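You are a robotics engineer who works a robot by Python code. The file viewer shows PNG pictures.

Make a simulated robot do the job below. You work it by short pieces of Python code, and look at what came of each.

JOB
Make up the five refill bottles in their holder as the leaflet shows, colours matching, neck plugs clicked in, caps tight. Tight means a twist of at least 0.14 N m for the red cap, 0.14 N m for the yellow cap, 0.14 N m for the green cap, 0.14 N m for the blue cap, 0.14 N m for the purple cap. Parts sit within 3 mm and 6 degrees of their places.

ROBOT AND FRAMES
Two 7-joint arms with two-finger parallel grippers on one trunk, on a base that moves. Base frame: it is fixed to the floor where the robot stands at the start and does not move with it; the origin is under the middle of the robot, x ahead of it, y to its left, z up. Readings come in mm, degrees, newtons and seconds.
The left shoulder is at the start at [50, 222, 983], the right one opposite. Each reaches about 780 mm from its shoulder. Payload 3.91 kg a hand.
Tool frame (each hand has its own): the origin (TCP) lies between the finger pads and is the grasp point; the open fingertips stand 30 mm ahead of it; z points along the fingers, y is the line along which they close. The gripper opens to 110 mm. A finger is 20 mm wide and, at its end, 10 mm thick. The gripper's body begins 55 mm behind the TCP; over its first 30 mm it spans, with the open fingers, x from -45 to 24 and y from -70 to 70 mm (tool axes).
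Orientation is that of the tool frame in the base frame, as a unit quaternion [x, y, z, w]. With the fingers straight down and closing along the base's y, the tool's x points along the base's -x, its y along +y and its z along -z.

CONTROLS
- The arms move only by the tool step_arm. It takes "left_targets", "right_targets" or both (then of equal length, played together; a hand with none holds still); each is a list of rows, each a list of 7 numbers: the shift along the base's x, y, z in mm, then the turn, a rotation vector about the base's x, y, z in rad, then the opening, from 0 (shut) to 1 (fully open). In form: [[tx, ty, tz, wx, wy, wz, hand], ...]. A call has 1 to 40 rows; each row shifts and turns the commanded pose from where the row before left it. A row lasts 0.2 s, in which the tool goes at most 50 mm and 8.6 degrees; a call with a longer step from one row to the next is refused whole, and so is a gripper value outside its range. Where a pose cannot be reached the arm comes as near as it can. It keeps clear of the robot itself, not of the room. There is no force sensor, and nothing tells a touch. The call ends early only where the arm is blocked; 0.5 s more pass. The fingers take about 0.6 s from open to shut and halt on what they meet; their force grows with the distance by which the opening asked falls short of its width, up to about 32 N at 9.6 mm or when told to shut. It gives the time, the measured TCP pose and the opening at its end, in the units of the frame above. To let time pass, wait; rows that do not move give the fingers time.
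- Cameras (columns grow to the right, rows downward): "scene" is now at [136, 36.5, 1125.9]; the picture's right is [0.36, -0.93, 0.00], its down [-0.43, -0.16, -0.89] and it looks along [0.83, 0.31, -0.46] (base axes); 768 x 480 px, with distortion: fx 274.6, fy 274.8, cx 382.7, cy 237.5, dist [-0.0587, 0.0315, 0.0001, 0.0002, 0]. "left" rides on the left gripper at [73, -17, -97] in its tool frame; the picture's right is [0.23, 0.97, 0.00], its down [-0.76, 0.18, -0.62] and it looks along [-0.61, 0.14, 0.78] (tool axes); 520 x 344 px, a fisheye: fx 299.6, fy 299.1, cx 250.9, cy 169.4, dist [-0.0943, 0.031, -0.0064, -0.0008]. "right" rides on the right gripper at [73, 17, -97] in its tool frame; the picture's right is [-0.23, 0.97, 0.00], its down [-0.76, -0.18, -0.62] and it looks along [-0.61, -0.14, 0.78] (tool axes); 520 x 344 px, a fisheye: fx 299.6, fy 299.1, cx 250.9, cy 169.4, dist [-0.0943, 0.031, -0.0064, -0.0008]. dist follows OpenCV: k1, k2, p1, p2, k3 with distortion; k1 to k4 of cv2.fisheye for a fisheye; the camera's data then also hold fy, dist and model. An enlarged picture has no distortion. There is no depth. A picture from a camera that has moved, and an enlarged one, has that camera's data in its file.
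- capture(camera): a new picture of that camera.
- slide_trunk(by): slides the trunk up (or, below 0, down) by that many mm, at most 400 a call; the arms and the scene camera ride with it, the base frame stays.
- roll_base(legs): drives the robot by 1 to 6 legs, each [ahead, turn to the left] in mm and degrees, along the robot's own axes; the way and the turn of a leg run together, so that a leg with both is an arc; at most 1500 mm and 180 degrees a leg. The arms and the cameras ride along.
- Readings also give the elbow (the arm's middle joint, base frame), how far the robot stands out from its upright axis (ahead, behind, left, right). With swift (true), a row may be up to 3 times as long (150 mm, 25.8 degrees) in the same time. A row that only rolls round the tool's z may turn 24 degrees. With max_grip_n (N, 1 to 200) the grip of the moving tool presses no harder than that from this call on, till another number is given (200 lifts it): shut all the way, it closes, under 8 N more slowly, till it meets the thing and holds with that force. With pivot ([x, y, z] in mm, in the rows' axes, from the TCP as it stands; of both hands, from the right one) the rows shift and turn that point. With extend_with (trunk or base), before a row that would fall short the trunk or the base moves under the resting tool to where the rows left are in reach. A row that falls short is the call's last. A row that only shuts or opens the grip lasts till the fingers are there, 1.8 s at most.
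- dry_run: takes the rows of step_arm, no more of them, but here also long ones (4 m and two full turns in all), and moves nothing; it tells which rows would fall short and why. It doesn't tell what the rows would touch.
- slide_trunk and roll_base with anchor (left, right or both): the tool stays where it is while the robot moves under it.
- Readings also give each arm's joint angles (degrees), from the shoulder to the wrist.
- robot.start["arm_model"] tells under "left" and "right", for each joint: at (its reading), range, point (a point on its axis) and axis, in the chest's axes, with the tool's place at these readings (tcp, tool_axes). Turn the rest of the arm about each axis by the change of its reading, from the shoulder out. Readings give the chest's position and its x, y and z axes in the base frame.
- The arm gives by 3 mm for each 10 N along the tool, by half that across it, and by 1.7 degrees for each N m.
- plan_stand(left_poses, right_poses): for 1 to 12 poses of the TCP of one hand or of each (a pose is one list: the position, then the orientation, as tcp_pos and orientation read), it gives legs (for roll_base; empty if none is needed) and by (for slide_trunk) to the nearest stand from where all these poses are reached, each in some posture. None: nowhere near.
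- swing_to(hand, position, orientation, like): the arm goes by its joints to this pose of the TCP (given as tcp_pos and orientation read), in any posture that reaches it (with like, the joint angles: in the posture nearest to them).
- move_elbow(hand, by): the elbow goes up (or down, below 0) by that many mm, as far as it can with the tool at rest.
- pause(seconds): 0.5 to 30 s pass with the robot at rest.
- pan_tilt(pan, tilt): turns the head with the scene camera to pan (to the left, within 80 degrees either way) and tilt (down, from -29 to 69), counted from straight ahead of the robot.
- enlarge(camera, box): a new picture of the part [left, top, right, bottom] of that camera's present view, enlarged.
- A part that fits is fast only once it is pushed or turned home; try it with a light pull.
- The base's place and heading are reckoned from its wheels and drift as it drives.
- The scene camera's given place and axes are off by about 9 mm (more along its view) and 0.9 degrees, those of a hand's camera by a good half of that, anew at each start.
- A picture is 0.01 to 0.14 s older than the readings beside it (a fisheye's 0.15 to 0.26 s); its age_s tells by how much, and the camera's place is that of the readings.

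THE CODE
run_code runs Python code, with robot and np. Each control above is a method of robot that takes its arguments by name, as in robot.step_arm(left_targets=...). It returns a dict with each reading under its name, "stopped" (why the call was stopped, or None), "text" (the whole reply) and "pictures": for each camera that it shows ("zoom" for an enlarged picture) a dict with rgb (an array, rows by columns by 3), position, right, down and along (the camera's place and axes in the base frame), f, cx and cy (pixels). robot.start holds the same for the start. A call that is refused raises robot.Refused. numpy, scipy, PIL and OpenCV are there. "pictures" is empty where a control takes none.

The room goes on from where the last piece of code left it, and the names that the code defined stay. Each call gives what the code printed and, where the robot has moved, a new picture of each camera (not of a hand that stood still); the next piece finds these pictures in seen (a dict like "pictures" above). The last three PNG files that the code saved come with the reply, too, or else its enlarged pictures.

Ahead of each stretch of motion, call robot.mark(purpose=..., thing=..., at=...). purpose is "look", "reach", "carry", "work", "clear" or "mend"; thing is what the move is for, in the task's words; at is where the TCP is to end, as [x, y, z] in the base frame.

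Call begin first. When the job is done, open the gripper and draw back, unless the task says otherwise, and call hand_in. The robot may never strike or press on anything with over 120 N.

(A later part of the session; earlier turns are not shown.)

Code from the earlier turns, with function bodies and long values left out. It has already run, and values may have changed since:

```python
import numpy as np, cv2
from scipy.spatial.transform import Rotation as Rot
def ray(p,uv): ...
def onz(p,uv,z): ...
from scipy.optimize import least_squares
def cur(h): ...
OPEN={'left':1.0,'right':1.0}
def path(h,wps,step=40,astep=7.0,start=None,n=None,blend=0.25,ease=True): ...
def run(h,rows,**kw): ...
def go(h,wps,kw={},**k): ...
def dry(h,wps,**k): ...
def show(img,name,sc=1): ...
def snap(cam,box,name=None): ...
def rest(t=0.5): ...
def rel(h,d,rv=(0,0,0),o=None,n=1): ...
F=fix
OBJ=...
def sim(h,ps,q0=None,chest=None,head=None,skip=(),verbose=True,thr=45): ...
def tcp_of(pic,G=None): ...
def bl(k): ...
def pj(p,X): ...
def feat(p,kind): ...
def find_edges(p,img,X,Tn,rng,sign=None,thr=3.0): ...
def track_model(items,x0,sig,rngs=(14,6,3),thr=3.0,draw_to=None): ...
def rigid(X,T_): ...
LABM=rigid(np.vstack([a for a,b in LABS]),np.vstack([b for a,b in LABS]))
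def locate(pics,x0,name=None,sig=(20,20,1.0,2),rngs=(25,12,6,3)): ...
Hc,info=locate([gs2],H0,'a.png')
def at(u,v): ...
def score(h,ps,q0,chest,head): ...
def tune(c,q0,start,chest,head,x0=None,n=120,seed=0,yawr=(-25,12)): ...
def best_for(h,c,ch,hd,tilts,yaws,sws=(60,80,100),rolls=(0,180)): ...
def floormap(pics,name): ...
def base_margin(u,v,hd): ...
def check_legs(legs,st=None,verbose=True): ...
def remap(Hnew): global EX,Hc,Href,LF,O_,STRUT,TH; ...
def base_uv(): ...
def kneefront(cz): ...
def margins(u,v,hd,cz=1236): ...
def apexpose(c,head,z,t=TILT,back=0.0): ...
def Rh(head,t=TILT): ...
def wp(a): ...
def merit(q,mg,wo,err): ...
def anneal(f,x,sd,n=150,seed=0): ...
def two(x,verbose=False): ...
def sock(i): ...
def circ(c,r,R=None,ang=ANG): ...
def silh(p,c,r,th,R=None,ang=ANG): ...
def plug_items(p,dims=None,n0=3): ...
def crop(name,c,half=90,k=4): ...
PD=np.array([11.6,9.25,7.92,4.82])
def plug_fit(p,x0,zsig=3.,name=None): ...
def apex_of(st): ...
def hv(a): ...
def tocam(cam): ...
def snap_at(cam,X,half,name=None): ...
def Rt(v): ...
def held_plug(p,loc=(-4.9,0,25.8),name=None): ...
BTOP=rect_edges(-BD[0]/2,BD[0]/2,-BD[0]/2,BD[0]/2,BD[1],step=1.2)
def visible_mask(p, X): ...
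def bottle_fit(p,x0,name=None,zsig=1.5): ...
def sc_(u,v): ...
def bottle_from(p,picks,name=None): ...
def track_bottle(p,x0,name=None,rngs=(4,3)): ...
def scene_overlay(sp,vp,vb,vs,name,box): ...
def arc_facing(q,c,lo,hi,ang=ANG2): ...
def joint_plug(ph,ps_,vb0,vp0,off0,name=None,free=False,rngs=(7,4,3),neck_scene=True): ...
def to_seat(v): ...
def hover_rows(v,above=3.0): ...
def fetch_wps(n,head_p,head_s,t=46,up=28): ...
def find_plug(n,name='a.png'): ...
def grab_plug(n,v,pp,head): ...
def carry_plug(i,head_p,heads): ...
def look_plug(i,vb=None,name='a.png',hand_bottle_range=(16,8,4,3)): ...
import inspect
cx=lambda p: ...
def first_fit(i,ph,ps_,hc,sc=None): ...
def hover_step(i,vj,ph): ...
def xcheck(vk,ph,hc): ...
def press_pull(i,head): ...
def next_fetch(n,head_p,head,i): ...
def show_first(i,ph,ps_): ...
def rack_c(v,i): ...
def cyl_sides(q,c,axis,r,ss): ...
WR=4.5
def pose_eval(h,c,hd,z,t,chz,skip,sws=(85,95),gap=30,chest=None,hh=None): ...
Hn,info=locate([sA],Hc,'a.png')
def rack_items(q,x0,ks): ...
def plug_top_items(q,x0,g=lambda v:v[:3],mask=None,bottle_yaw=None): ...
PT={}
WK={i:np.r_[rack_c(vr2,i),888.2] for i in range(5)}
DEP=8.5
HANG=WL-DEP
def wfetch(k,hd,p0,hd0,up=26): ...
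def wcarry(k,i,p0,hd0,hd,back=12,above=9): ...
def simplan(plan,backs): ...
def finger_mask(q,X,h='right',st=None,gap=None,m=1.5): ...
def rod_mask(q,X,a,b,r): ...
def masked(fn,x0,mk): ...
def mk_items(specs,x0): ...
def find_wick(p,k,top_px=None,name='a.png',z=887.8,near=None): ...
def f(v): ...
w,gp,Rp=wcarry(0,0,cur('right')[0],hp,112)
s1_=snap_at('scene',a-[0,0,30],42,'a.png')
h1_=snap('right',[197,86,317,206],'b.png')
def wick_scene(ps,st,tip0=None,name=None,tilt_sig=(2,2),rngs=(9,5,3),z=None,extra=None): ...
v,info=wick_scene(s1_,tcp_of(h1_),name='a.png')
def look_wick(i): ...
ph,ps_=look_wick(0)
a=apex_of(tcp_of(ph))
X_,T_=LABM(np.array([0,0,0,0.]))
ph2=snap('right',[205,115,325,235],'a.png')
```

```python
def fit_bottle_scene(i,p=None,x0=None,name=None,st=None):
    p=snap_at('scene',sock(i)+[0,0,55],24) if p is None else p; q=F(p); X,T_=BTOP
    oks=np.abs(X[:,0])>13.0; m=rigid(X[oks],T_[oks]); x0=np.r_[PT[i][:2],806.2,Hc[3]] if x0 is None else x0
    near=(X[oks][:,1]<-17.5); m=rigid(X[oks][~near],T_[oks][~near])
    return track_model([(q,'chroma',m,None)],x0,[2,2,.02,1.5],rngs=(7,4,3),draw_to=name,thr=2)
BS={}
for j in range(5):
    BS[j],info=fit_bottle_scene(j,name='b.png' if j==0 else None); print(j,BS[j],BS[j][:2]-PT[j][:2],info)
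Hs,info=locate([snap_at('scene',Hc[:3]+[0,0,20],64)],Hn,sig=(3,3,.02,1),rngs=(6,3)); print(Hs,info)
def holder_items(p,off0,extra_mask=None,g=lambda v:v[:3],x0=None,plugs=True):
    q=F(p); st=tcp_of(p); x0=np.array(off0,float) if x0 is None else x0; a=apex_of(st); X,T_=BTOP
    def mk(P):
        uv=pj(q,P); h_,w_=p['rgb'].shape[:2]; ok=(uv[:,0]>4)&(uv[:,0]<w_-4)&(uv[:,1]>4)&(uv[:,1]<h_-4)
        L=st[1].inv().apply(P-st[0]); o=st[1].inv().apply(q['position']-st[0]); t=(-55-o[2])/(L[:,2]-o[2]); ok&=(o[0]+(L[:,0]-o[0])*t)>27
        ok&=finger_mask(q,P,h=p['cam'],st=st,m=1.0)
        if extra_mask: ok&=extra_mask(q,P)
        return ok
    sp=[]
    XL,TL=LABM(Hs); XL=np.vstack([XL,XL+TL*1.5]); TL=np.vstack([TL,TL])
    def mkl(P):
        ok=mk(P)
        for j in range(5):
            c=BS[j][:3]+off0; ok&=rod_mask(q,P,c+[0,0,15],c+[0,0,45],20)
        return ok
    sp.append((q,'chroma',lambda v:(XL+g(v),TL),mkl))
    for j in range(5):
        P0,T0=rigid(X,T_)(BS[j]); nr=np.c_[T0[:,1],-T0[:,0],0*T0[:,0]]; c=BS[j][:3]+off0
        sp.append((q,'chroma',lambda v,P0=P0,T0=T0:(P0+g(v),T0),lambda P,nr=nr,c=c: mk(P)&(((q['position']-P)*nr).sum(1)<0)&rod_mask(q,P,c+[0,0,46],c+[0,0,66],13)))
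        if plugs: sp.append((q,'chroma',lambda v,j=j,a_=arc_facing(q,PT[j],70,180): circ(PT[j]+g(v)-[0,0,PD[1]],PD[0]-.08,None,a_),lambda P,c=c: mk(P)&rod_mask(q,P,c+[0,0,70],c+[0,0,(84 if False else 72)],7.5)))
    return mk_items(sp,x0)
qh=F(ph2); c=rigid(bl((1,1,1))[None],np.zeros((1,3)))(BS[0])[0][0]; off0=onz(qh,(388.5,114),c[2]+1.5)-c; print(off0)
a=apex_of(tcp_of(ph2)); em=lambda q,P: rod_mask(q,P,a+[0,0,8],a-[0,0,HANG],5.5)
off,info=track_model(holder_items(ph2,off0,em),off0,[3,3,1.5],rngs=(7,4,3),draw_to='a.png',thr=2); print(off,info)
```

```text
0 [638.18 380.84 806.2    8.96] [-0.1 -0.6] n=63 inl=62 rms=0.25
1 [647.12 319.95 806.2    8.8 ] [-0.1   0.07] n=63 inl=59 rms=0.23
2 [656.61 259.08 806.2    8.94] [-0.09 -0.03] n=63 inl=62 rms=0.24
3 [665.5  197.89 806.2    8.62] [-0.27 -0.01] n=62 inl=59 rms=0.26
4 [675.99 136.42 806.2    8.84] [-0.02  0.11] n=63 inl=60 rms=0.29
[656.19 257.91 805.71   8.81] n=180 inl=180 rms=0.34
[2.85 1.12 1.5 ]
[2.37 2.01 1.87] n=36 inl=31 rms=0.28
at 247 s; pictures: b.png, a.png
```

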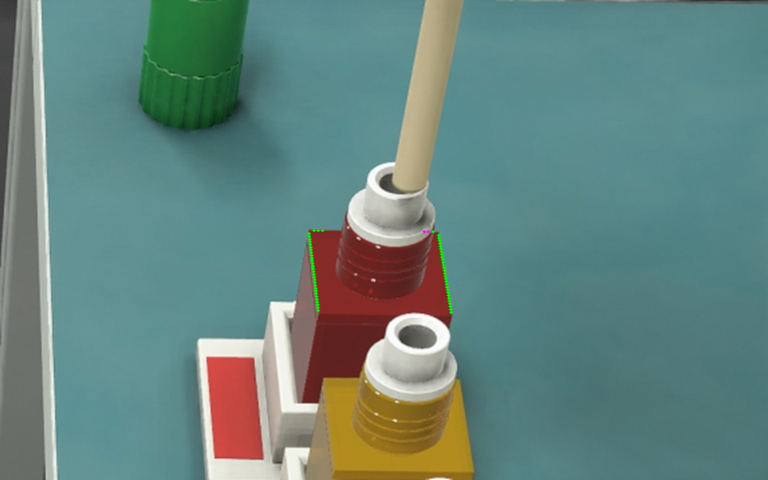

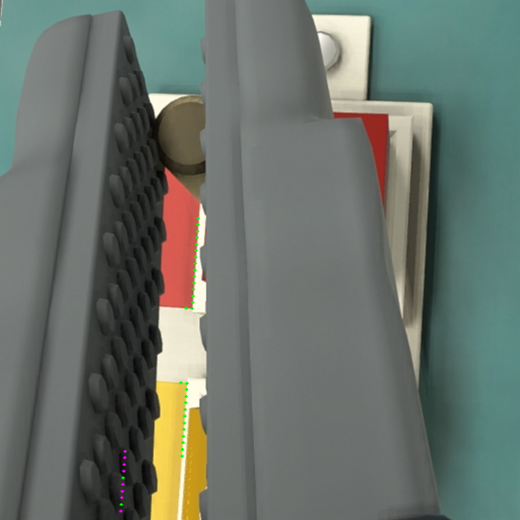

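```python
def camdir(p,uv):
    d=ray(F(p),uv); d=d[1] if isinstance(d,tuple) else d
    return tcp_of(p)[1].inv().apply(d)
POLY_W=[[(202,172),(160,178),(145,200),(140,257),(103,273),(88,380),(58,480),(20,520),(218,520),(218,440),(224,330),(223,250),(213,210)],
        [(246,160),(285,153),(307,170),(319,231),(337,232),(356,330),(380,455),(397,520),(246,520),(243,300)],
        [(-400,550),(0,512),(520,463),(900,430),(900,900),(-400,900)]]
POLY_W=[np.array([camdir(ph,u_) for u_ in P]) for P in POLY_W]
def poly_mask(p,X,POLY=None):
    q=F(p); R=tcp_of(p)[1]; uv=pj(q,X); h_,w_=p['rgb'].shape[:2]; ok=(uv[:,0]>4)&(uv[:,0]<w_-4)&(uv[:,1]>4)&(uv[:,1]<h_-4)
    for P in (POLY_W if POLY is None else POLY):
        c=pj(q,q['position']+R.apply(P)*100).astype(np.float32)
        ok&=np.array([cv2.pointPolygonTest(c,(float(a),float(b)),True)<-1.5 for a,b in uv])
    return ok
def holder_specs(p,off0,extra_mask,g,wicks=()):
    q=F(p); X,T_=BTOP; mk=lambda P: poly_mask(p,P)&extra_mask(q,P); sp=[]
    XL,TL=LABM(Hs); XL=np.vstack([XL,XL+TL*1.2]); TL=np.vstack([TL,TL])
    def mkl(P):
        ok=mk(P)
        for j in range(5):
            c=BS[j][:3]+off0; ok&=rod_mask(q,P,c+[0,0,15],c+[0,0,45],20)
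        return ok
    sp.append((q,'chroma',lambda v:(XL+g(v),TL),mkl))
    for j in range(5):
        P0,T0=rigid(X,T_)(BS[j]); nr=np.c_[T0[:,1],-T0[:,0],0*T0[:,0]]; c=BS[j][:3]+off0
        sp.append((q,'chroma',lambda v,P0=P0,T0=T0:(P0+g(v),T0),lambda P,nr=nr,c=c,j=j: mk(P)&(((q['position']-P)*nr).sum(1)<0)&rod_mask(q,P,c+[0,0,46],c+[0,0,66],13)&rod_mask(q,P,c+[0,0,66],c+[0,0,85 if j in wicks else 72],8)))
    return sp
WLEN=83.5
def joint_wick(ph,ps,tip0,off0,tilt0=(0,0),tiltsig=(1.5,1.5),name='a.png',dep=8.3,wicks=(),rngs=(8,4,3),smax=66,tip_visible=True):
    """v: tip xyz (scene frame), tilts, off xyz, depth of grip"""
    qh,qs=F(ph),F(ps); st=tcp_of(ph); a=apex_of(st); ax=lambda v: Rt(v[3:5])[:,2]; top=lambda v: v[:3]+v[5:8]+ax(v)*WLEN
    x0=np.r_[tip0,tilt0,off0]; t0=onz(qh,wick_top_px(ph),a[2]+dep); x0[:3]=t0-ax(x0)*WLEN-off0 if tip0 is None or True else tip0
    em=lambda q,P: rod_mask(q,P,top(x0),x0[:3]+off0,5.5); pm=lambda P: poly_mask(ph,P)
    sp=holder_specs(ph,off0,em,lambda v:v[5:8],wicks)
    sp+=[(qh,'chroma',lambda v,a_=arc_facing(qh,top(x0),75,180): circ(top(v)-ax(v)*.8,WR,Rt(v[3:5]),a_),pm),
         (qh,'chroma',lambda v: cyl_sides(qh,top(v),ax(v),WR+.04,-np.arange(9,70,1.5)),pm)]
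    fm=lambda X: finger_mask(qs,X,st=(st[0]-off0,st[1]),m=3)
    vs,_=wick_scene(ps,(st[0]-off0,st[1]),x0[:3])
    sS=[(qs,'chroma',lambda v: cyl_sides(qs,v[:3],ax(v),WR+.05,np.arange(2,smax,1.5)),fm)]
    if tip_visible: sS.append((qs,'chroma',lambda v,a_=arc_facing(qs,x0[:3],0,80): circ(v[:3]+ax(v)*.6,WR-.1,Rt(v[3:5]),a_),fm))
    itH=mk_items(sp,x0); itS=mk_items(sS,np.r_[vs,off0])
    v=x0.copy(); vS=np.r_[vs,off0]; ims={}
    for rng in rngs:
        Fd=[find_edges(p,feat_c(p,k_),*m(v),rng,None,2) for p,k_,m,_ in itH]+[find_edges(p,feat_c(p,k_),*m(vS),rng,None,2) for p,k_,m,_ in itS]
        def f(v):
            e=np.concatenate([((pj(p,m(v)[0])-uv)*n).sum(1)[ok]*min(1,(12/max(ok.sum(),1))**.5) for (p,k_,m,_),(ok,uv,n) in zip(itH+itS,Fd)])
            e=np.sign(e)*np.sqrt(np.log1p((e/.7)**2))*.7/.5
            return np.r_[e,(v[3:5]-tilt0)/tiltsig,(v[5:8]-off0)/[3,3,1.2],(top(v)[2]-a[2]-dep)/.8]
        s=least_squares(f,v); v=s.x; vS=v
    cov=np.linalg.inv(s.jac.T@s.jac)
    for (p,k_,m,_),(ok,uv,n) in zip(itH+itS,Fd):
        im=ims.setdefault(id(p['rgb']),p['rgb'].copy()); q_=pj(p,m(v)[0]); good=ok&(np.abs(((q_-uv)*n).sum(1))<1.2)
        for a_,gd in zip(q_,good): cv2.circle(im,(int(a_[0]*16),int(a_[1]*16)),14,(0,255,0) if gd else (255,0,255),-1,cv2.LINE_AA,4)
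    L_=list(ims.values()); Hh=max(a_.shape[0] for a_ in L_); show(np.hstack([np.pad(a_,((0,Hh-a_.shape[0]),(0,0),(0,0))) for a_ in L_]),name)
    print('tip',v[:3],'tilt',v[3:5],'off',v[5:8],'dep',round(top(v)[2]-a[2],2),'sd',np.sqrt(np.diag(cov))); return v
_fc={}
def feat_c(p,k_):
    key=(id(p['rgb']),k_)
    if key not in _fc:
        if len(_fc)>8: _fc.clear()
        _fc[key]=(feat(p,k_),p['rgb'])
    return _fc[key][0]
TOPDIR=camdir(ph2,(192,136))
def wick_top_px(p): q=F(p); return pj(q,q['position']+tcp_of(p)[1].apply(TOPDIR)*100)[0]
ps2=snap_at('scene',PT[0]+[0,-6,35],40)
# lean seen side-on at the pause, carried into the present pose
def tilt_now(axis_tool,st): z=st[1].apply(axis_tool); return np.degrees([-z[1],z[0]])
v1,_=wick_scene(s1_,tcp_of(h1_)); axT=tcp_of(h1_)[1].inv().apply(Rt(v1[3:5])[:,2]); t0=tilt_now(axT,tcp_of(ph2)); print(t0)
vj=joint_wick(ph2,ps2,np.zeros(3),np.array([2.5,1.6,1.7]),t0,(1,1)); print('to mouth',PT[0]-vj[:3])
```

```text
[-1.37 -0.72]
tip [640.33 367.61 887.04] tilt [-2.04 -0.68] off [ 1.71  1.73 -1.91] dep 7.61 sd [0.08 0.2  0.16 0.14 0.08 0.08 0.07 0.37]
to mouth [-2.05 13.82 -8.53]
at 247 s; pictures: a.png
```

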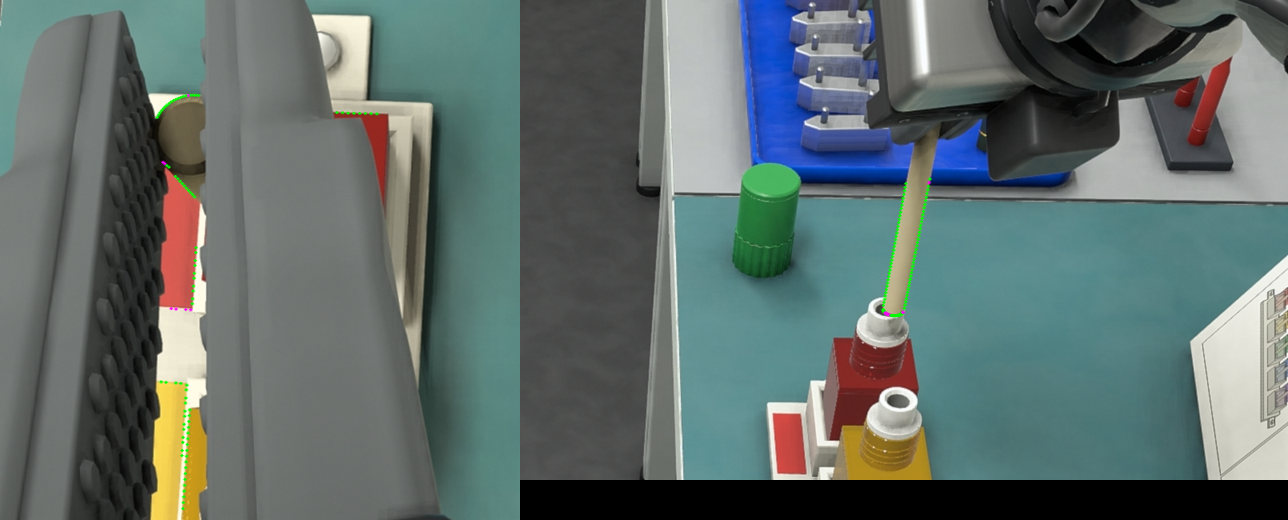

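```python
WLEN=81.0
vj=joint_wick(ph2,ps2,np.zeros(3),np.array([2.2,1.7,1.0]),t0,(1,1)); print('to mouth',PT[0]-vj[:3])
def wick_move(v,i,st,above,frac=1.0):
    rv=-np.radians([v[3],v[4],0])*frac; tip=v[:3]+v[5:8]; d=PT[i]+[0,0,above]-v[:3]; arm=st[0]-tip
    return d+Rot.from_rotvec(rv).apply(arm)-arm, rv
d,rv=wick_move(vj,0,tcp_of(ph2),3.5,.9); print(d,np.degrees(rv))
run('right',rel('right',d*[.6,.6,.35],rv*.6)+rel('right',d*[.4,.4,.4],rv*.4)+rel('right',d*[0,0,.25])); rest()
ph2=snap('right',[205,115,325,235]); ps2=snap_at('scene',PT[0]+[0,-6,35],40)
vk=joint_wick(ph2,ps2,np.zeros(3),np.array([2.2,1.7,1.0]),(0,0),(1,1)); print('to mouth',PT[0]-vk[:3])
```

```text
tip [640.49 367.37 887.29] tilt [-2.58 -1.15] off [ 2.03  1.43 -0.24] dep 7.0 sd [0.08 0.22 0.17 0.15 0.08 0.11 0.11 0.56]
to mouth [-2.21 14.06 -8.79]
[-0.38  9.94 -5.88] [ 2.32  1.03 -0.  ]
right [645.8, 368.2, 983.0] [0.512, 0.755, 0.232, -0.338] gap 7.4 q [76.3, 22.6, -81.1, 54.6, -125.0, 41.1, 30.7] elb [875.6, 5.8, 1132.6]
t 248.1 chest [617.2, -366.9, 1199.5] stopped None
tip [638.37 380.6  877.67] tilt [-0.3  -0.74] off [2.38 3.16 3.54] dep 7.43 sd [0.08 0.24 0.17 0.21 0.1  0.11 0.07 0.58]
to mouth [-0.1   0.83  0.84]
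at 249 s; pictures: scene, right, a.png
```

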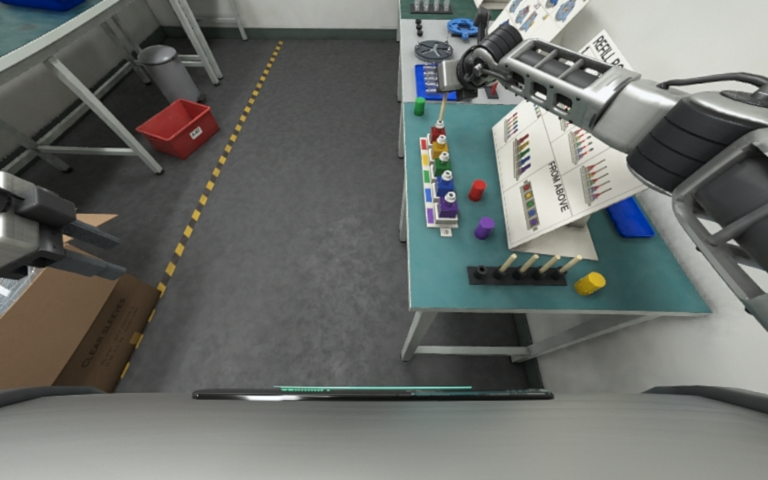

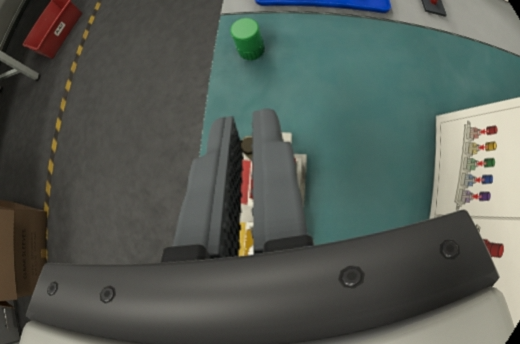

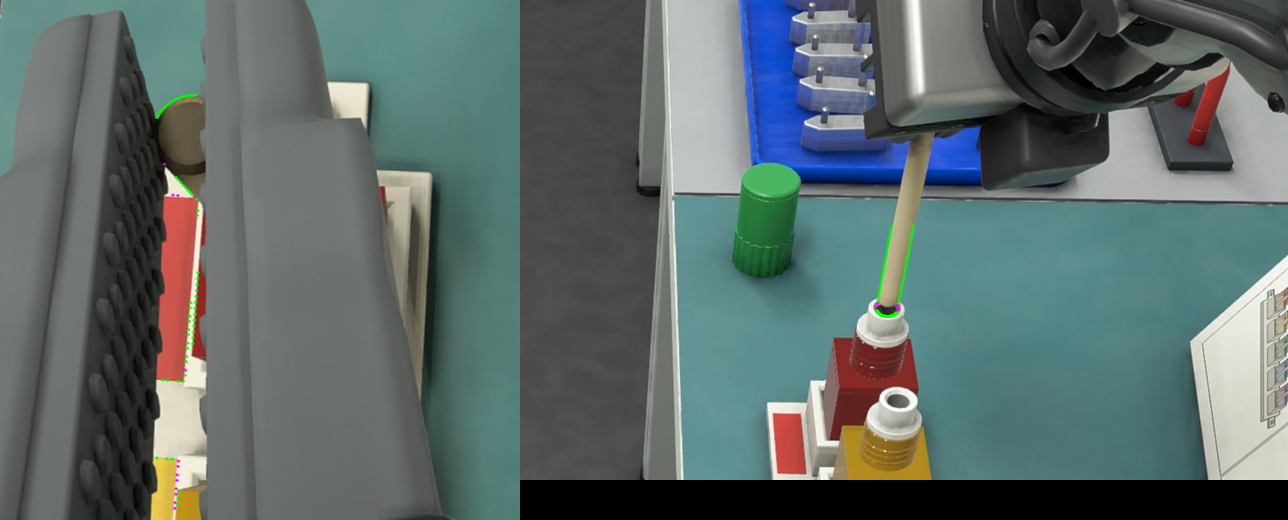

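```python
vk2=joint_wick(ph2,ps2,np.zeros(3),np.array([2.2,2.7,0.5]),(0,0),(1,1),tip_visible=False,name='b.png'); print('to mouth',PT[0]-vk2[:3])
pz=snap_at('scene',PT[0]+[0,0,6],12); im=pz['rgb'].copy(); qz=F(pz)
for z in (0,2,4):
    for u_ in pj(qz,circ(PT[0]+[0,0,z+.6],WR-.1,None,arc_facing(qz,PT[0],0,90))[0]): cv2.circle(im,(int(u_[0]),int(u_[1])),1,(0,255,0),-1)
show(im,'a.png')
```

```text
tip [638.17 381.6  881.85] tilt [0.61 0.07] off [1.8  3.1  0.69] dep 8.76 sd [0.1  0.27 0.78 0.25 0.18 0.12 0.06 0.63]
to mouth [ 0.11 -0.17 -3.34]
at 249 s; pictures: b.png, a.png
```

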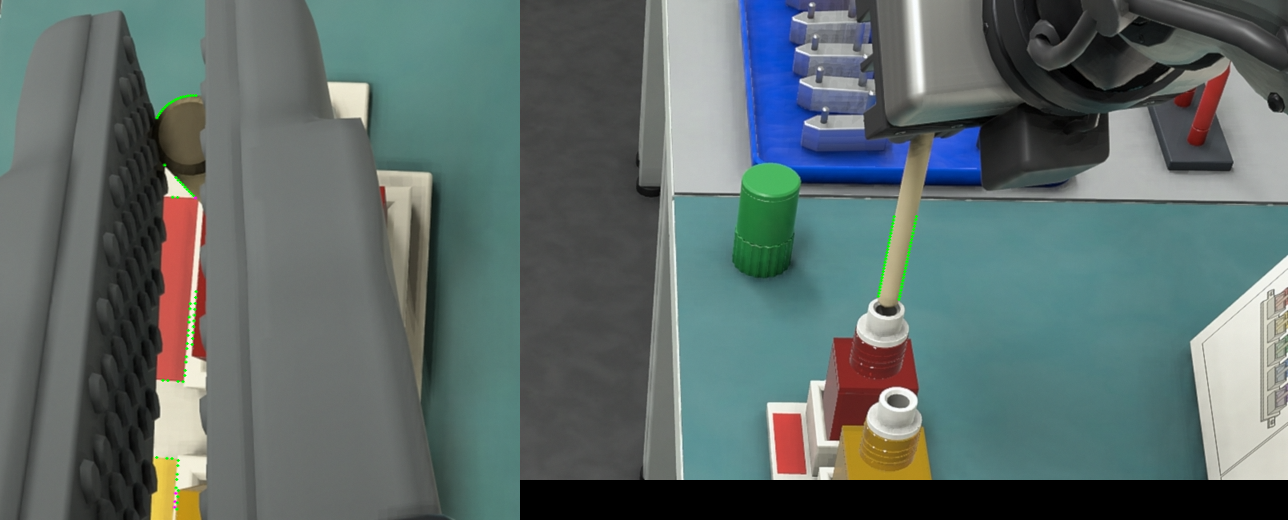

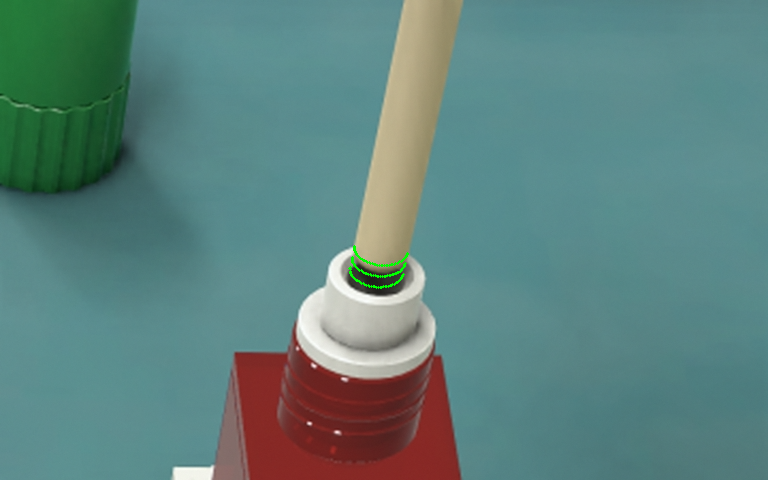

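```python
run('right',rel('right',(0,-0.2,-3))+rel('right',(0,0,-15),n=3)); rest()
pz=snap_at('scene',PT[0]+[0,0,20],28); ph3=snap('right',[205,115,325,235])
show(np.hstack([ph3['rgb'][:480],pz['rgb']]),'a.png')
```

```text
right [647.2, 366.6, 965.4] [0.511, 0.755, 0.232, -0.338] gap 7.3 q [74.6, 21.9, -81.4, 53.2, -126.0, 39.2, 30.9] elb [869.4, 9.0, 1126.7]
t 249.8 chest [617.2, -366.9, 1199.5] stopped None
at 250 s; pictures: scene, right, a.png
```

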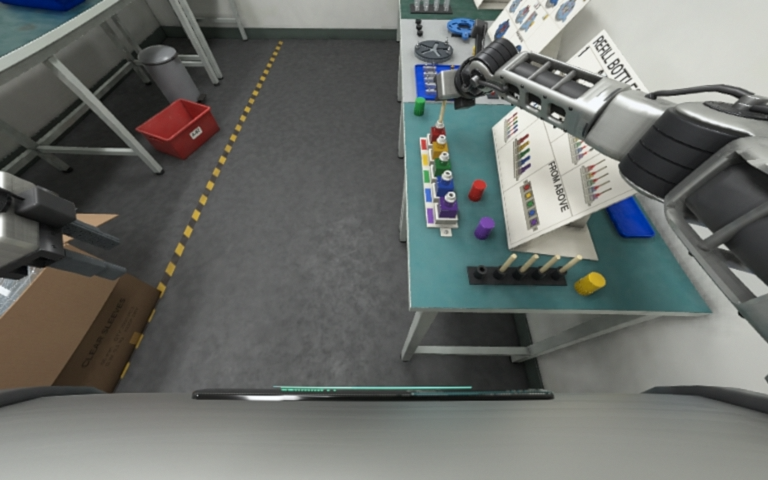

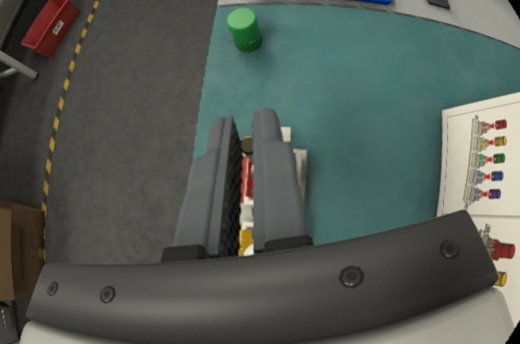

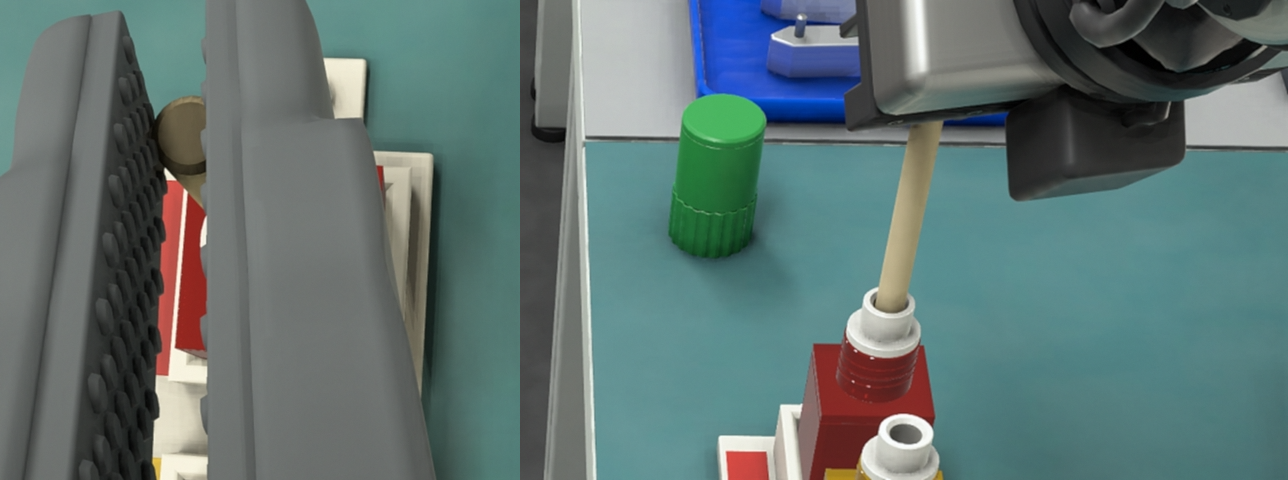

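```python
robot.mark(purpose='work',thing='wick',at=list(map(float,cur('right')[0]+[0,0,-52])))
rows=[]
for dz in (-7,-12,-12,-11,-7,-3): rows+=rel('right',(0,0,dz))
run('right',rows); rest()
pz=snap_at('scene',PT[0]+[0,0,0],28); ph3=snap('right',[205,115,325,235])
show(np.hstack([ph3['rgb'][:480],pz['rgb']]),'a.png'); print(apex_of(tcp_of(ph3)))
```

```text
right [647.6, 367.2, 912.8] [0.511, 0.755, 0.232, -0.338] gap 8.0 q [69.9, 18.8, -82.0, 46.5, -127.5, 32.8, 30.0] elb [857.1, 1.2, 1105.8]
t 251.9 chest [617.2, -366.9, 1199.5] stopped None
[641.58 383.12 884.12]
at 252 s; pictures: scene, right, a.png
```

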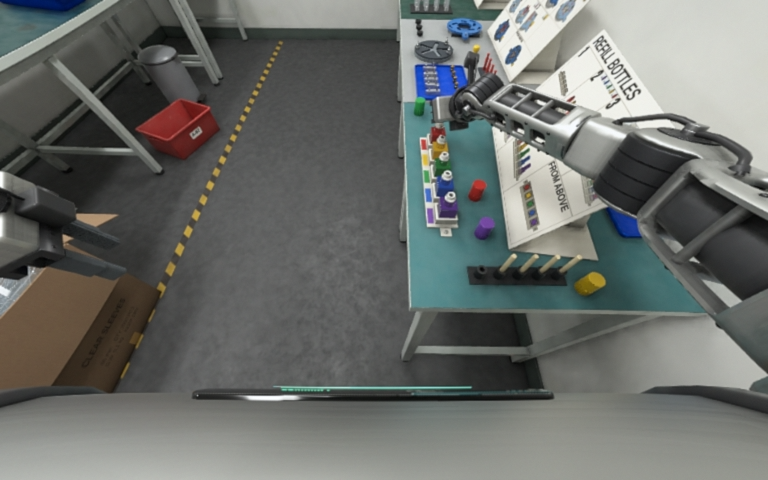

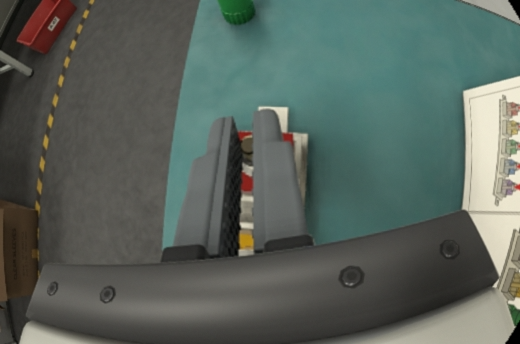

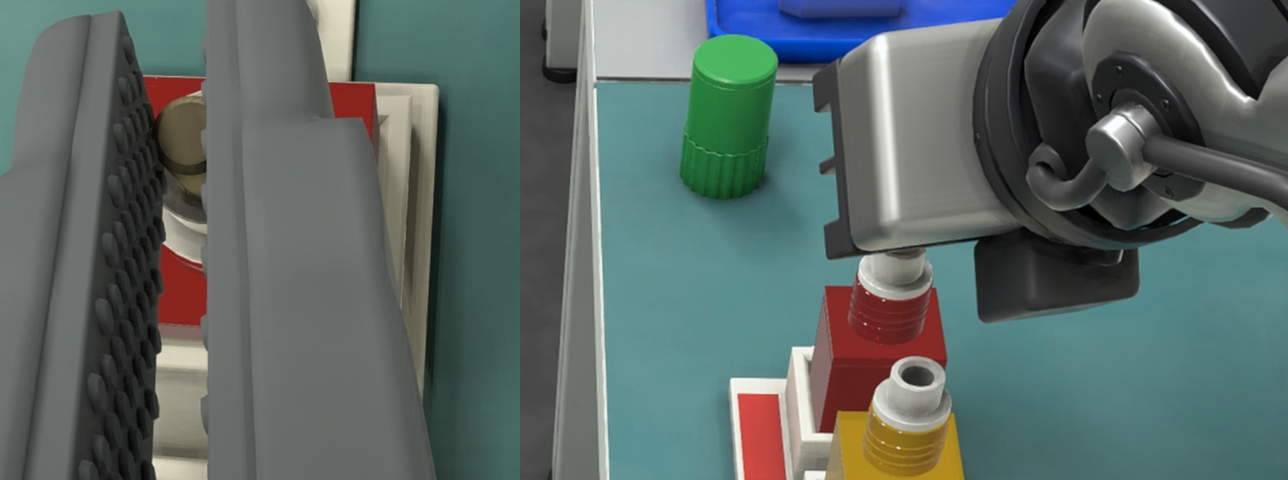

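```python
run('right',rel('right',(0,0,-3.5),n=2)); ph4=snap('right',[205,115,325,235])
robot.mark(purpose='clear',thing='wick',at=list(map(float,cur('right')[0])))
run('right',rel('right',(0,0,0),o=0.28)); rest()
ph5=snap('right',[205,115,325,235])
show(np.hstack([ph4['rgb'],ph5['rgb']]),'a.png'); print(apex_of(tcp_of(ph5)))
```

```text
right [647.7, 367.5, 911.7] [0.511, 0.755, 0.231, -0.34] gap 8.0 q [69.8, 18.4, -81.9, 45.6, -127.1, 32.3, 29.4] elb [853.3, 1.8, 1101.7]
t 252.8 chest [617.1, -367.3, 1199.6] stopped None
right [646.5, 367.2, 908.7] [0.511, 0.755, 0.231, -0.34] gap 31.1 q [69.6, 18.3, -81.9, 45.5, -127.3, 32.1, 29.5] elb [856.0, 1.1, 1101.6]
t 253.4 chest [617.2, -367.0, 1199.5] stopped None
[640.47 384.57 880.24]
at 254 s; pictures: scene, right, a.png
```

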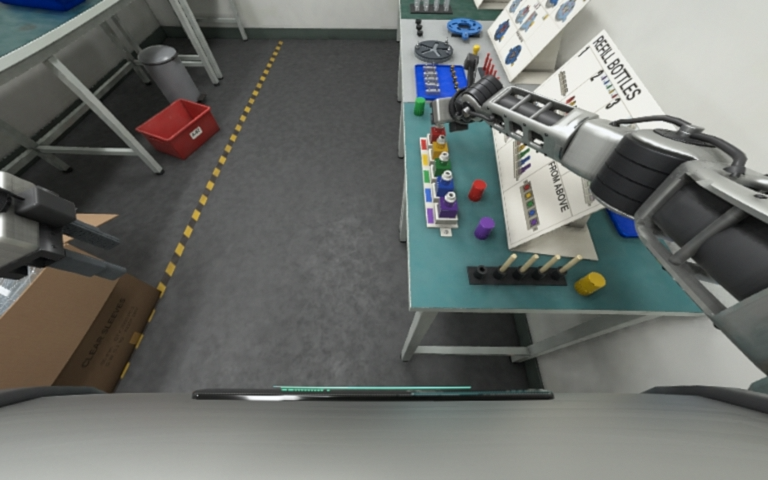

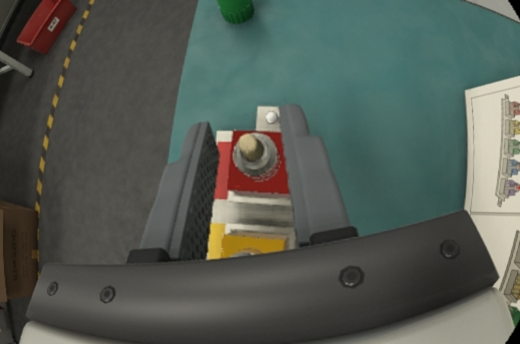

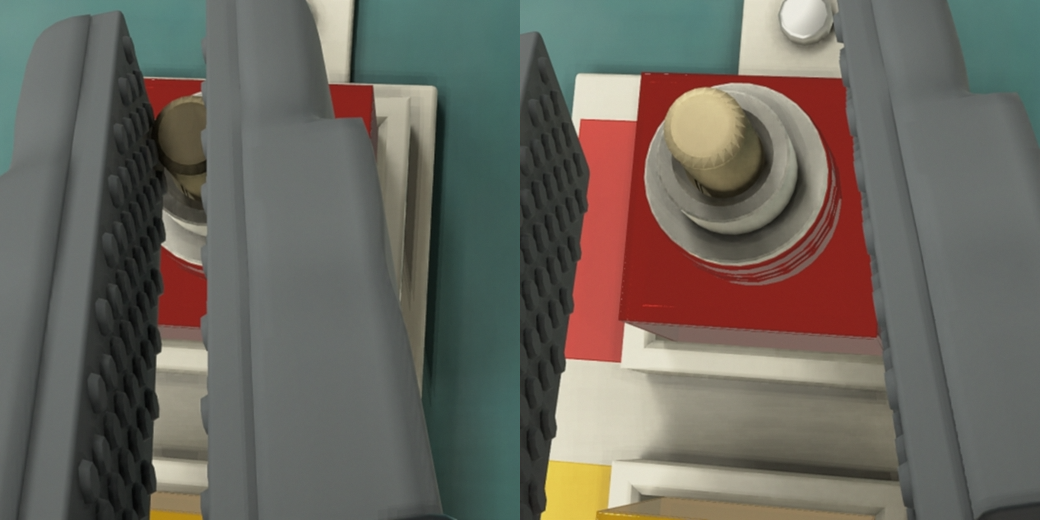

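```python
OBJ['sock0'][3]=892; OBJ.pop('wick0',None)
k=1; hp=157; WOFF=np.array([3.0,2.7,0])
WK0={j:WK[j].copy() for j in WK}
for j in WK: WK[j]=WK0[j]+WOFF-[0,0,1.2]
w,pg,Rg=wfetch(k,hp,cur('right')[0],112)
q,mg,wo,err=sim('right',path('right',w+[(pg,)],step=48),skip=('wick1',),thr=36); print(dry('right',w+[(pg,)],step=48))
print([np.round(apex_of((a[0],a[1] if len(a)>1 else cur('right')[1]))) for a in w])
```

```text
rows 12 end q [ 61.  90. -99. 127. -80.  18. -43.] swiv 70 margins [ 99.  43.  48.  12.  31.  74. 129.] err 0.1 {'wick2': (10, 11), 'sock0': (3, 0), 'sock1': (34, 0)}
every row is in reach
every row is in reach
[array([642., 378., 909.]), array([700.,  60., 935.]), array([794.,   8., 904.])]
at 254 s; pictures: scene
```

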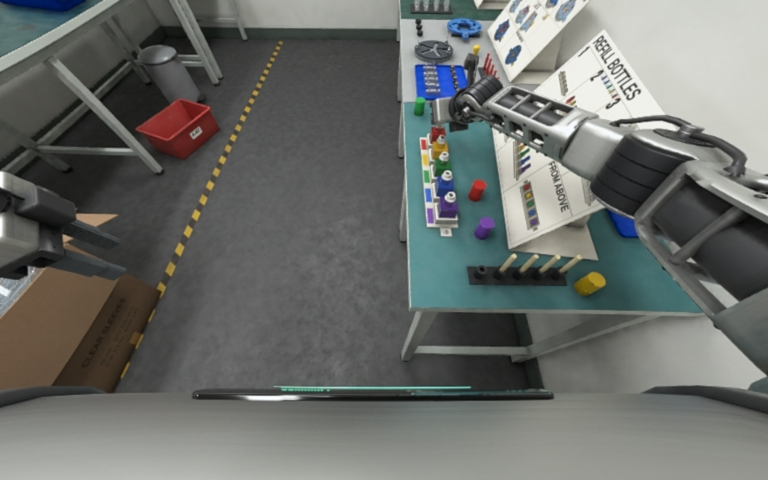

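```python
robot.mark(purpose='reach',thing='wick',at=list(map(float,pg)))
go('right',w,step=48); rest()
wh=snap('right',[197,86,317,206]); c,v=find_wick(wh,k,z=886.8)
print(c-[0,0,DEP]-apex_of(tcp_of(wh)))
pz=snap_at('scene',PT[0]+[0,0,0],22,'b.png')
```

```text
right [810.4, 4.3, 932.7] [0.185, 0.902, 0.077, -0.383] gap 31.1 q [59.1, 93.0, -92.7, 128.8, -78.8, 21.7, -41.8] elb [1120.6, -223.0, 1200.8]
t 257.0 chest [617.8, -367.3, 1202.2] stopped None
wick 1 [794.29   6.77  -0.09  -0.17   4.59   9.7 ] n=188 inl=180 rms=0.17 expected [794.01   7.8  887.  ]
[ -2.23  -3.08 -25.59]
at 257 s; pictures: scene, right, a.png, b.png
```

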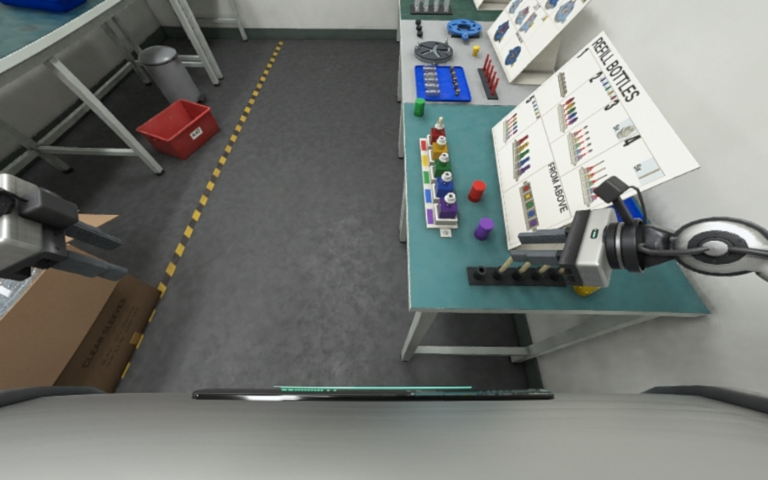

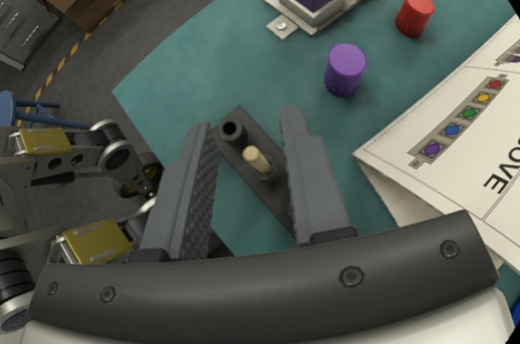

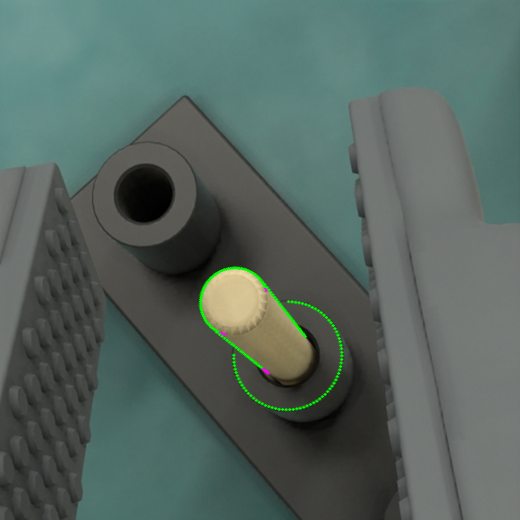

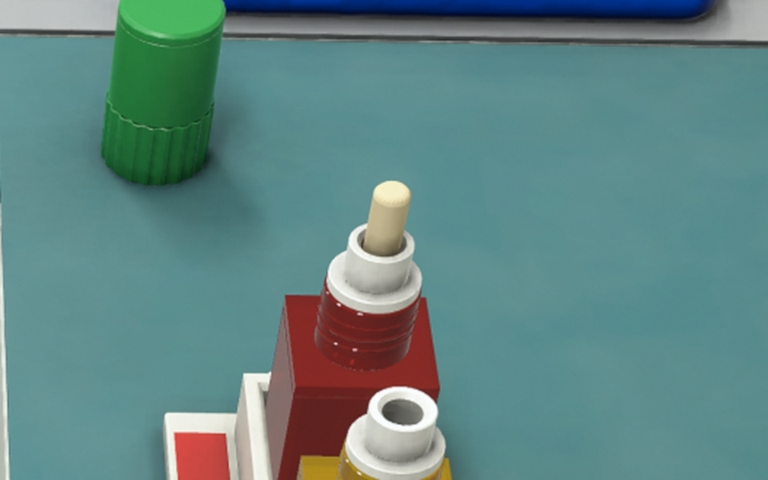

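```python
DEP=9.3; WLEN=83.3; HANG=WLEN-DEP
def grab_wick(k,c,wh,zt=886.8):
    d=c-[0,0,DEP]-apex_of(tcp_of(wh))
    run('right',rel('right',d*[.8,.8,.45])+rel('right',d*[.2,.2,.38])+rel('right',d*[0,0,.17])); rest()
    wh2=snap('right',[197,86,317,206]); c2,v2=find_wick(wh2,k,near=c,name='b.png',z=zt); e=c2-[0,0,DEP]-apex_of(tcp_of(wh2)); print('left',e)
    assert np.linalg.norm(e)<4
    e[2]*=.5
    r=run('right',(rel('right',e) if np.abs(e).max()>0.7 else [])+rel('right',(0,0,0),o=0.0),max_grip_n=20); return r
r=grab_wick(k,c,wh); rest()
wh3=snap('right',[205,115,325,235],'a.png')
OPEN['right']=0.08; head=120
w,gp,Rp=wcarry(1,1,cur('right')[0],hp,head)
sim('right',path('right',w+[(gp,),(gp-[0,0,70],)],step=48),skip=('wick1','sock1'),thr=36); print(dry('right',w+[(gp,),(gp-[0,0,70],)],step=48))
OPEN['right']=0.0
```

```text
right [806.2, -1.3, 906.0] [0.185, 0.902, 0.078, -0.383] gap 31.1 q [56.0, 90.2, -95.0, 126.8, -81.8, 17.3, -41.9] elb [1117.5, -214.4, 1192.8]
t 258.3 chest [617.8, -367.3, 1202.2] stopped None
wick 1 [793.79   8.66   0.04  -0.11   4.58   9.7 ] n=170 inl=160 rms=0.20 expected [794.29   6.77 886.8 ]
left [1.01 1.69 0.08]
right [807.7, -0.7, 907.3] [0.183, 0.903, 0.079, -0.38] gap 7.6 q [56.2, 90.2, -94.6, 126.6, -81.8, 18.0, -42.0] elb [1117.5, -214.4, 1192.8]
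t 260.1 chest [617.8, -367.3, 1202.2] stopped None
rows 12 end q [  67.   31.  -82.   69. -129.   37.   30.] swiv 98 margins [ 96.  54.  53.  13.  35.  69. 132.] err 0.0 {'wick2': (18, 0), 'sock0': (26, 11), 'sock2': (29, 11)}
every row is in reach
every row is in reach
at 261 s; pictures: scene, right, b.png, a.png
```

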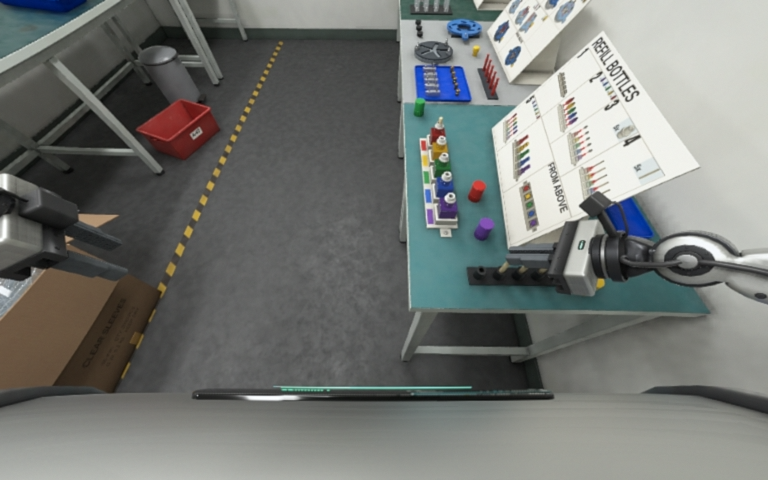

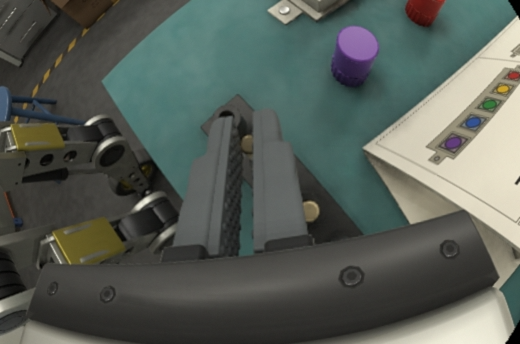

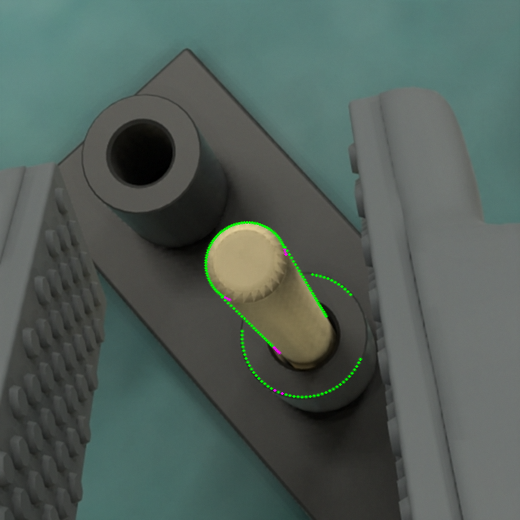

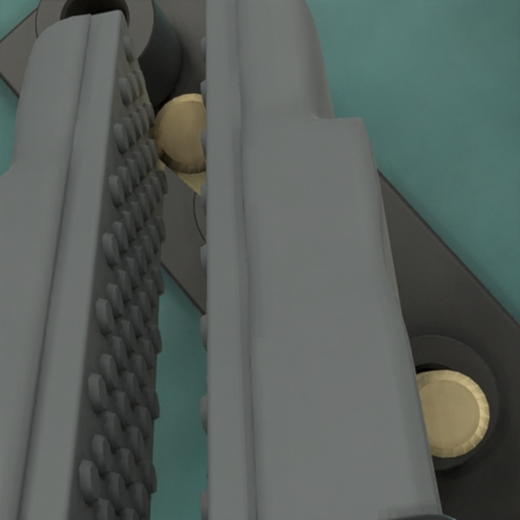

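```python
i=1
robot.mark(purpose='carry',thing='wick',at=list(map(float,gp-[0,0,70])))
go('right',w,step=48); rest()
def see_wick(i,off0=(2.2,2.0,0.5),tilt0=(0,0),**k):
    ph=snap('right',[195,85,335,225]); ps=snap_at('scene',PT[i]+[0,-6,35],44)
    v=joint_wick(ph,ps,np.zeros(3),np.array(off0,float),tilt0,(1.2,1.2),dep=DEP-.3,wicks=range(i),**k); print('to mouth',PT[i]-v[:3]); return v,ph,ps
vj,ph2,ps2=see_wick(1)
```

```text
right [658.8, 299.4, 988.9] [0.462, 0.796, 0.194, -0.339] gap 7.7 q [75.9, 36.2, -83.3, 78.7, -123.3, 44.6, 32.5] elb [941.3, -10.4, 1144.2]
t 263.1 chest [617.9, -367.4, 1202.2] stopped None
tip [649.44 309.61 884.66] tilt [-0.64  0.03] off [3.   3.03 0.53] dep 9.61 sd [0.08 0.26 0.21 0.16 0.09 0.12 0.16 0.48]
to mouth [-2.22 10.27 -6.15]
at 264 s; pictures: scene, right, a.png
```

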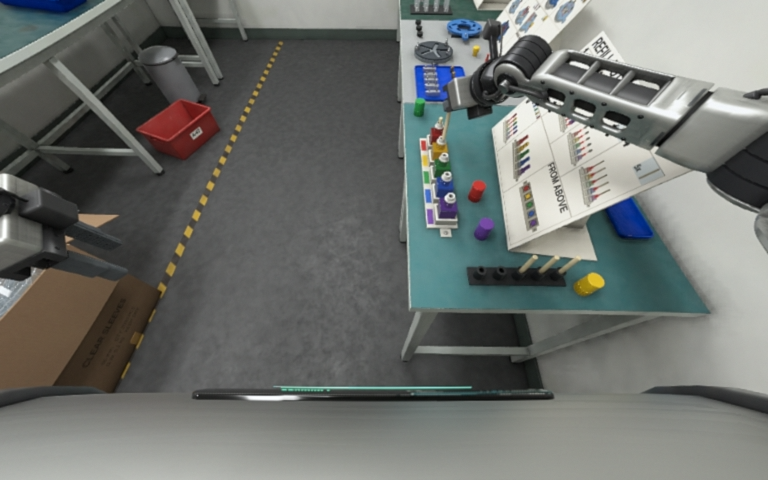

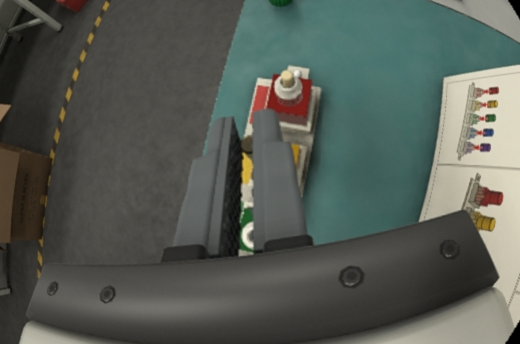

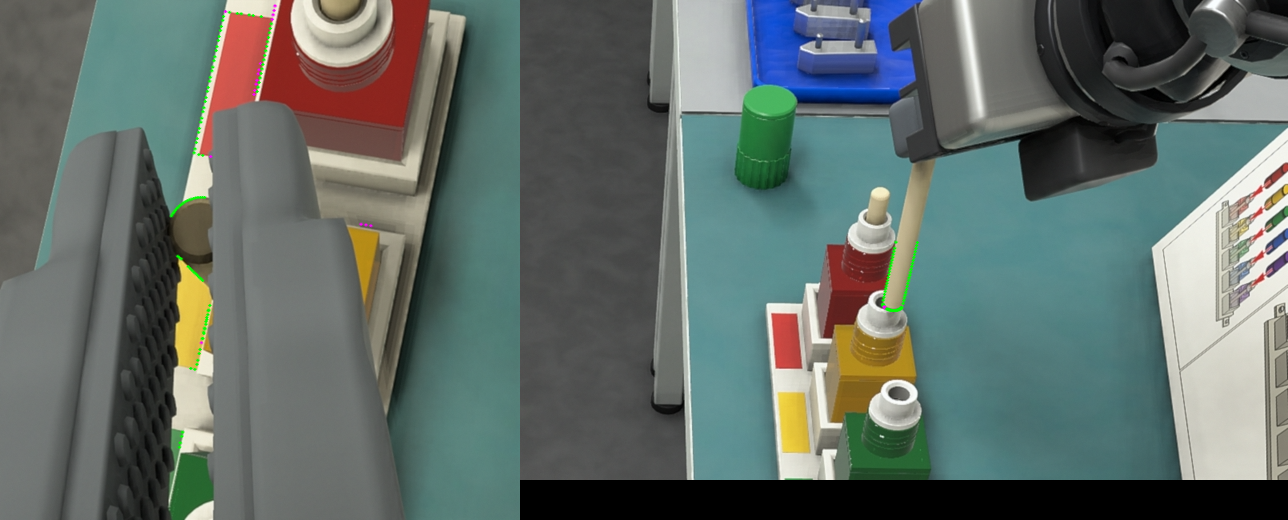

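```python
def over_hole(i,v,ph,frac=.7):
    d,rv=wick_move(v,i,tcp_of(ph),3.5,frac); print(d,np.degrees(rv))
    run('right',rel('right',d*[.6,.6,.35],rv*.6)+rel('right',d*[.4,.4,.4],rv*.4)+rel('right',d*[0,0,.25])); rest()
    vk,ph,ps=see_wick(i,off0=v[5:8],tip_visible=False,name='b.png')
    pz=snap_at('scene',PT[i]+[0,0,6],12); im=pz['rgb'].copy(); qz=F(pz)
    for z in (0,2,4,6):
        for u_ in pj(qz,circ(PT[i]+[0,0,z+.6],WR-.1,None,arc_facing(qz,PT[i],0,90))[0][::2]): cv2.circle(im,(int(u_[0]),int(u_[1])),1,(0,255,0),-1)
    show(im[100:400,234:534],'a.png',2); return vk,ph
vk,ph2=over_hole(1,vj,ph2)
```

```text
[-2.25  9.48 -2.74] [ 0.45 -0.02 -0.  ]
right [658.2, 308.6, 985.6] [0.46, 0.796, 0.197, -0.342] gap 7.7 q [75.7, 34.8, -83.2, 75.7, -122.7, 43.2, 30.7] elb [933.0, -7.4, 1143.7]
t 264.4 chest [617.7, -367.3, 1202.2] stopped None
tip [647.91 318.95 884.57] tilt [-0.46 -0.23] off [ 2.31  2.49 -1.66] dep 9.31 sd [0.11 0.27 0.71 0.23 0.19 0.1  0.11 0.37]
to mouth [-0.68  0.93 -6.06]
at 265 s; pictures: scene, right, b.png, a.png
```

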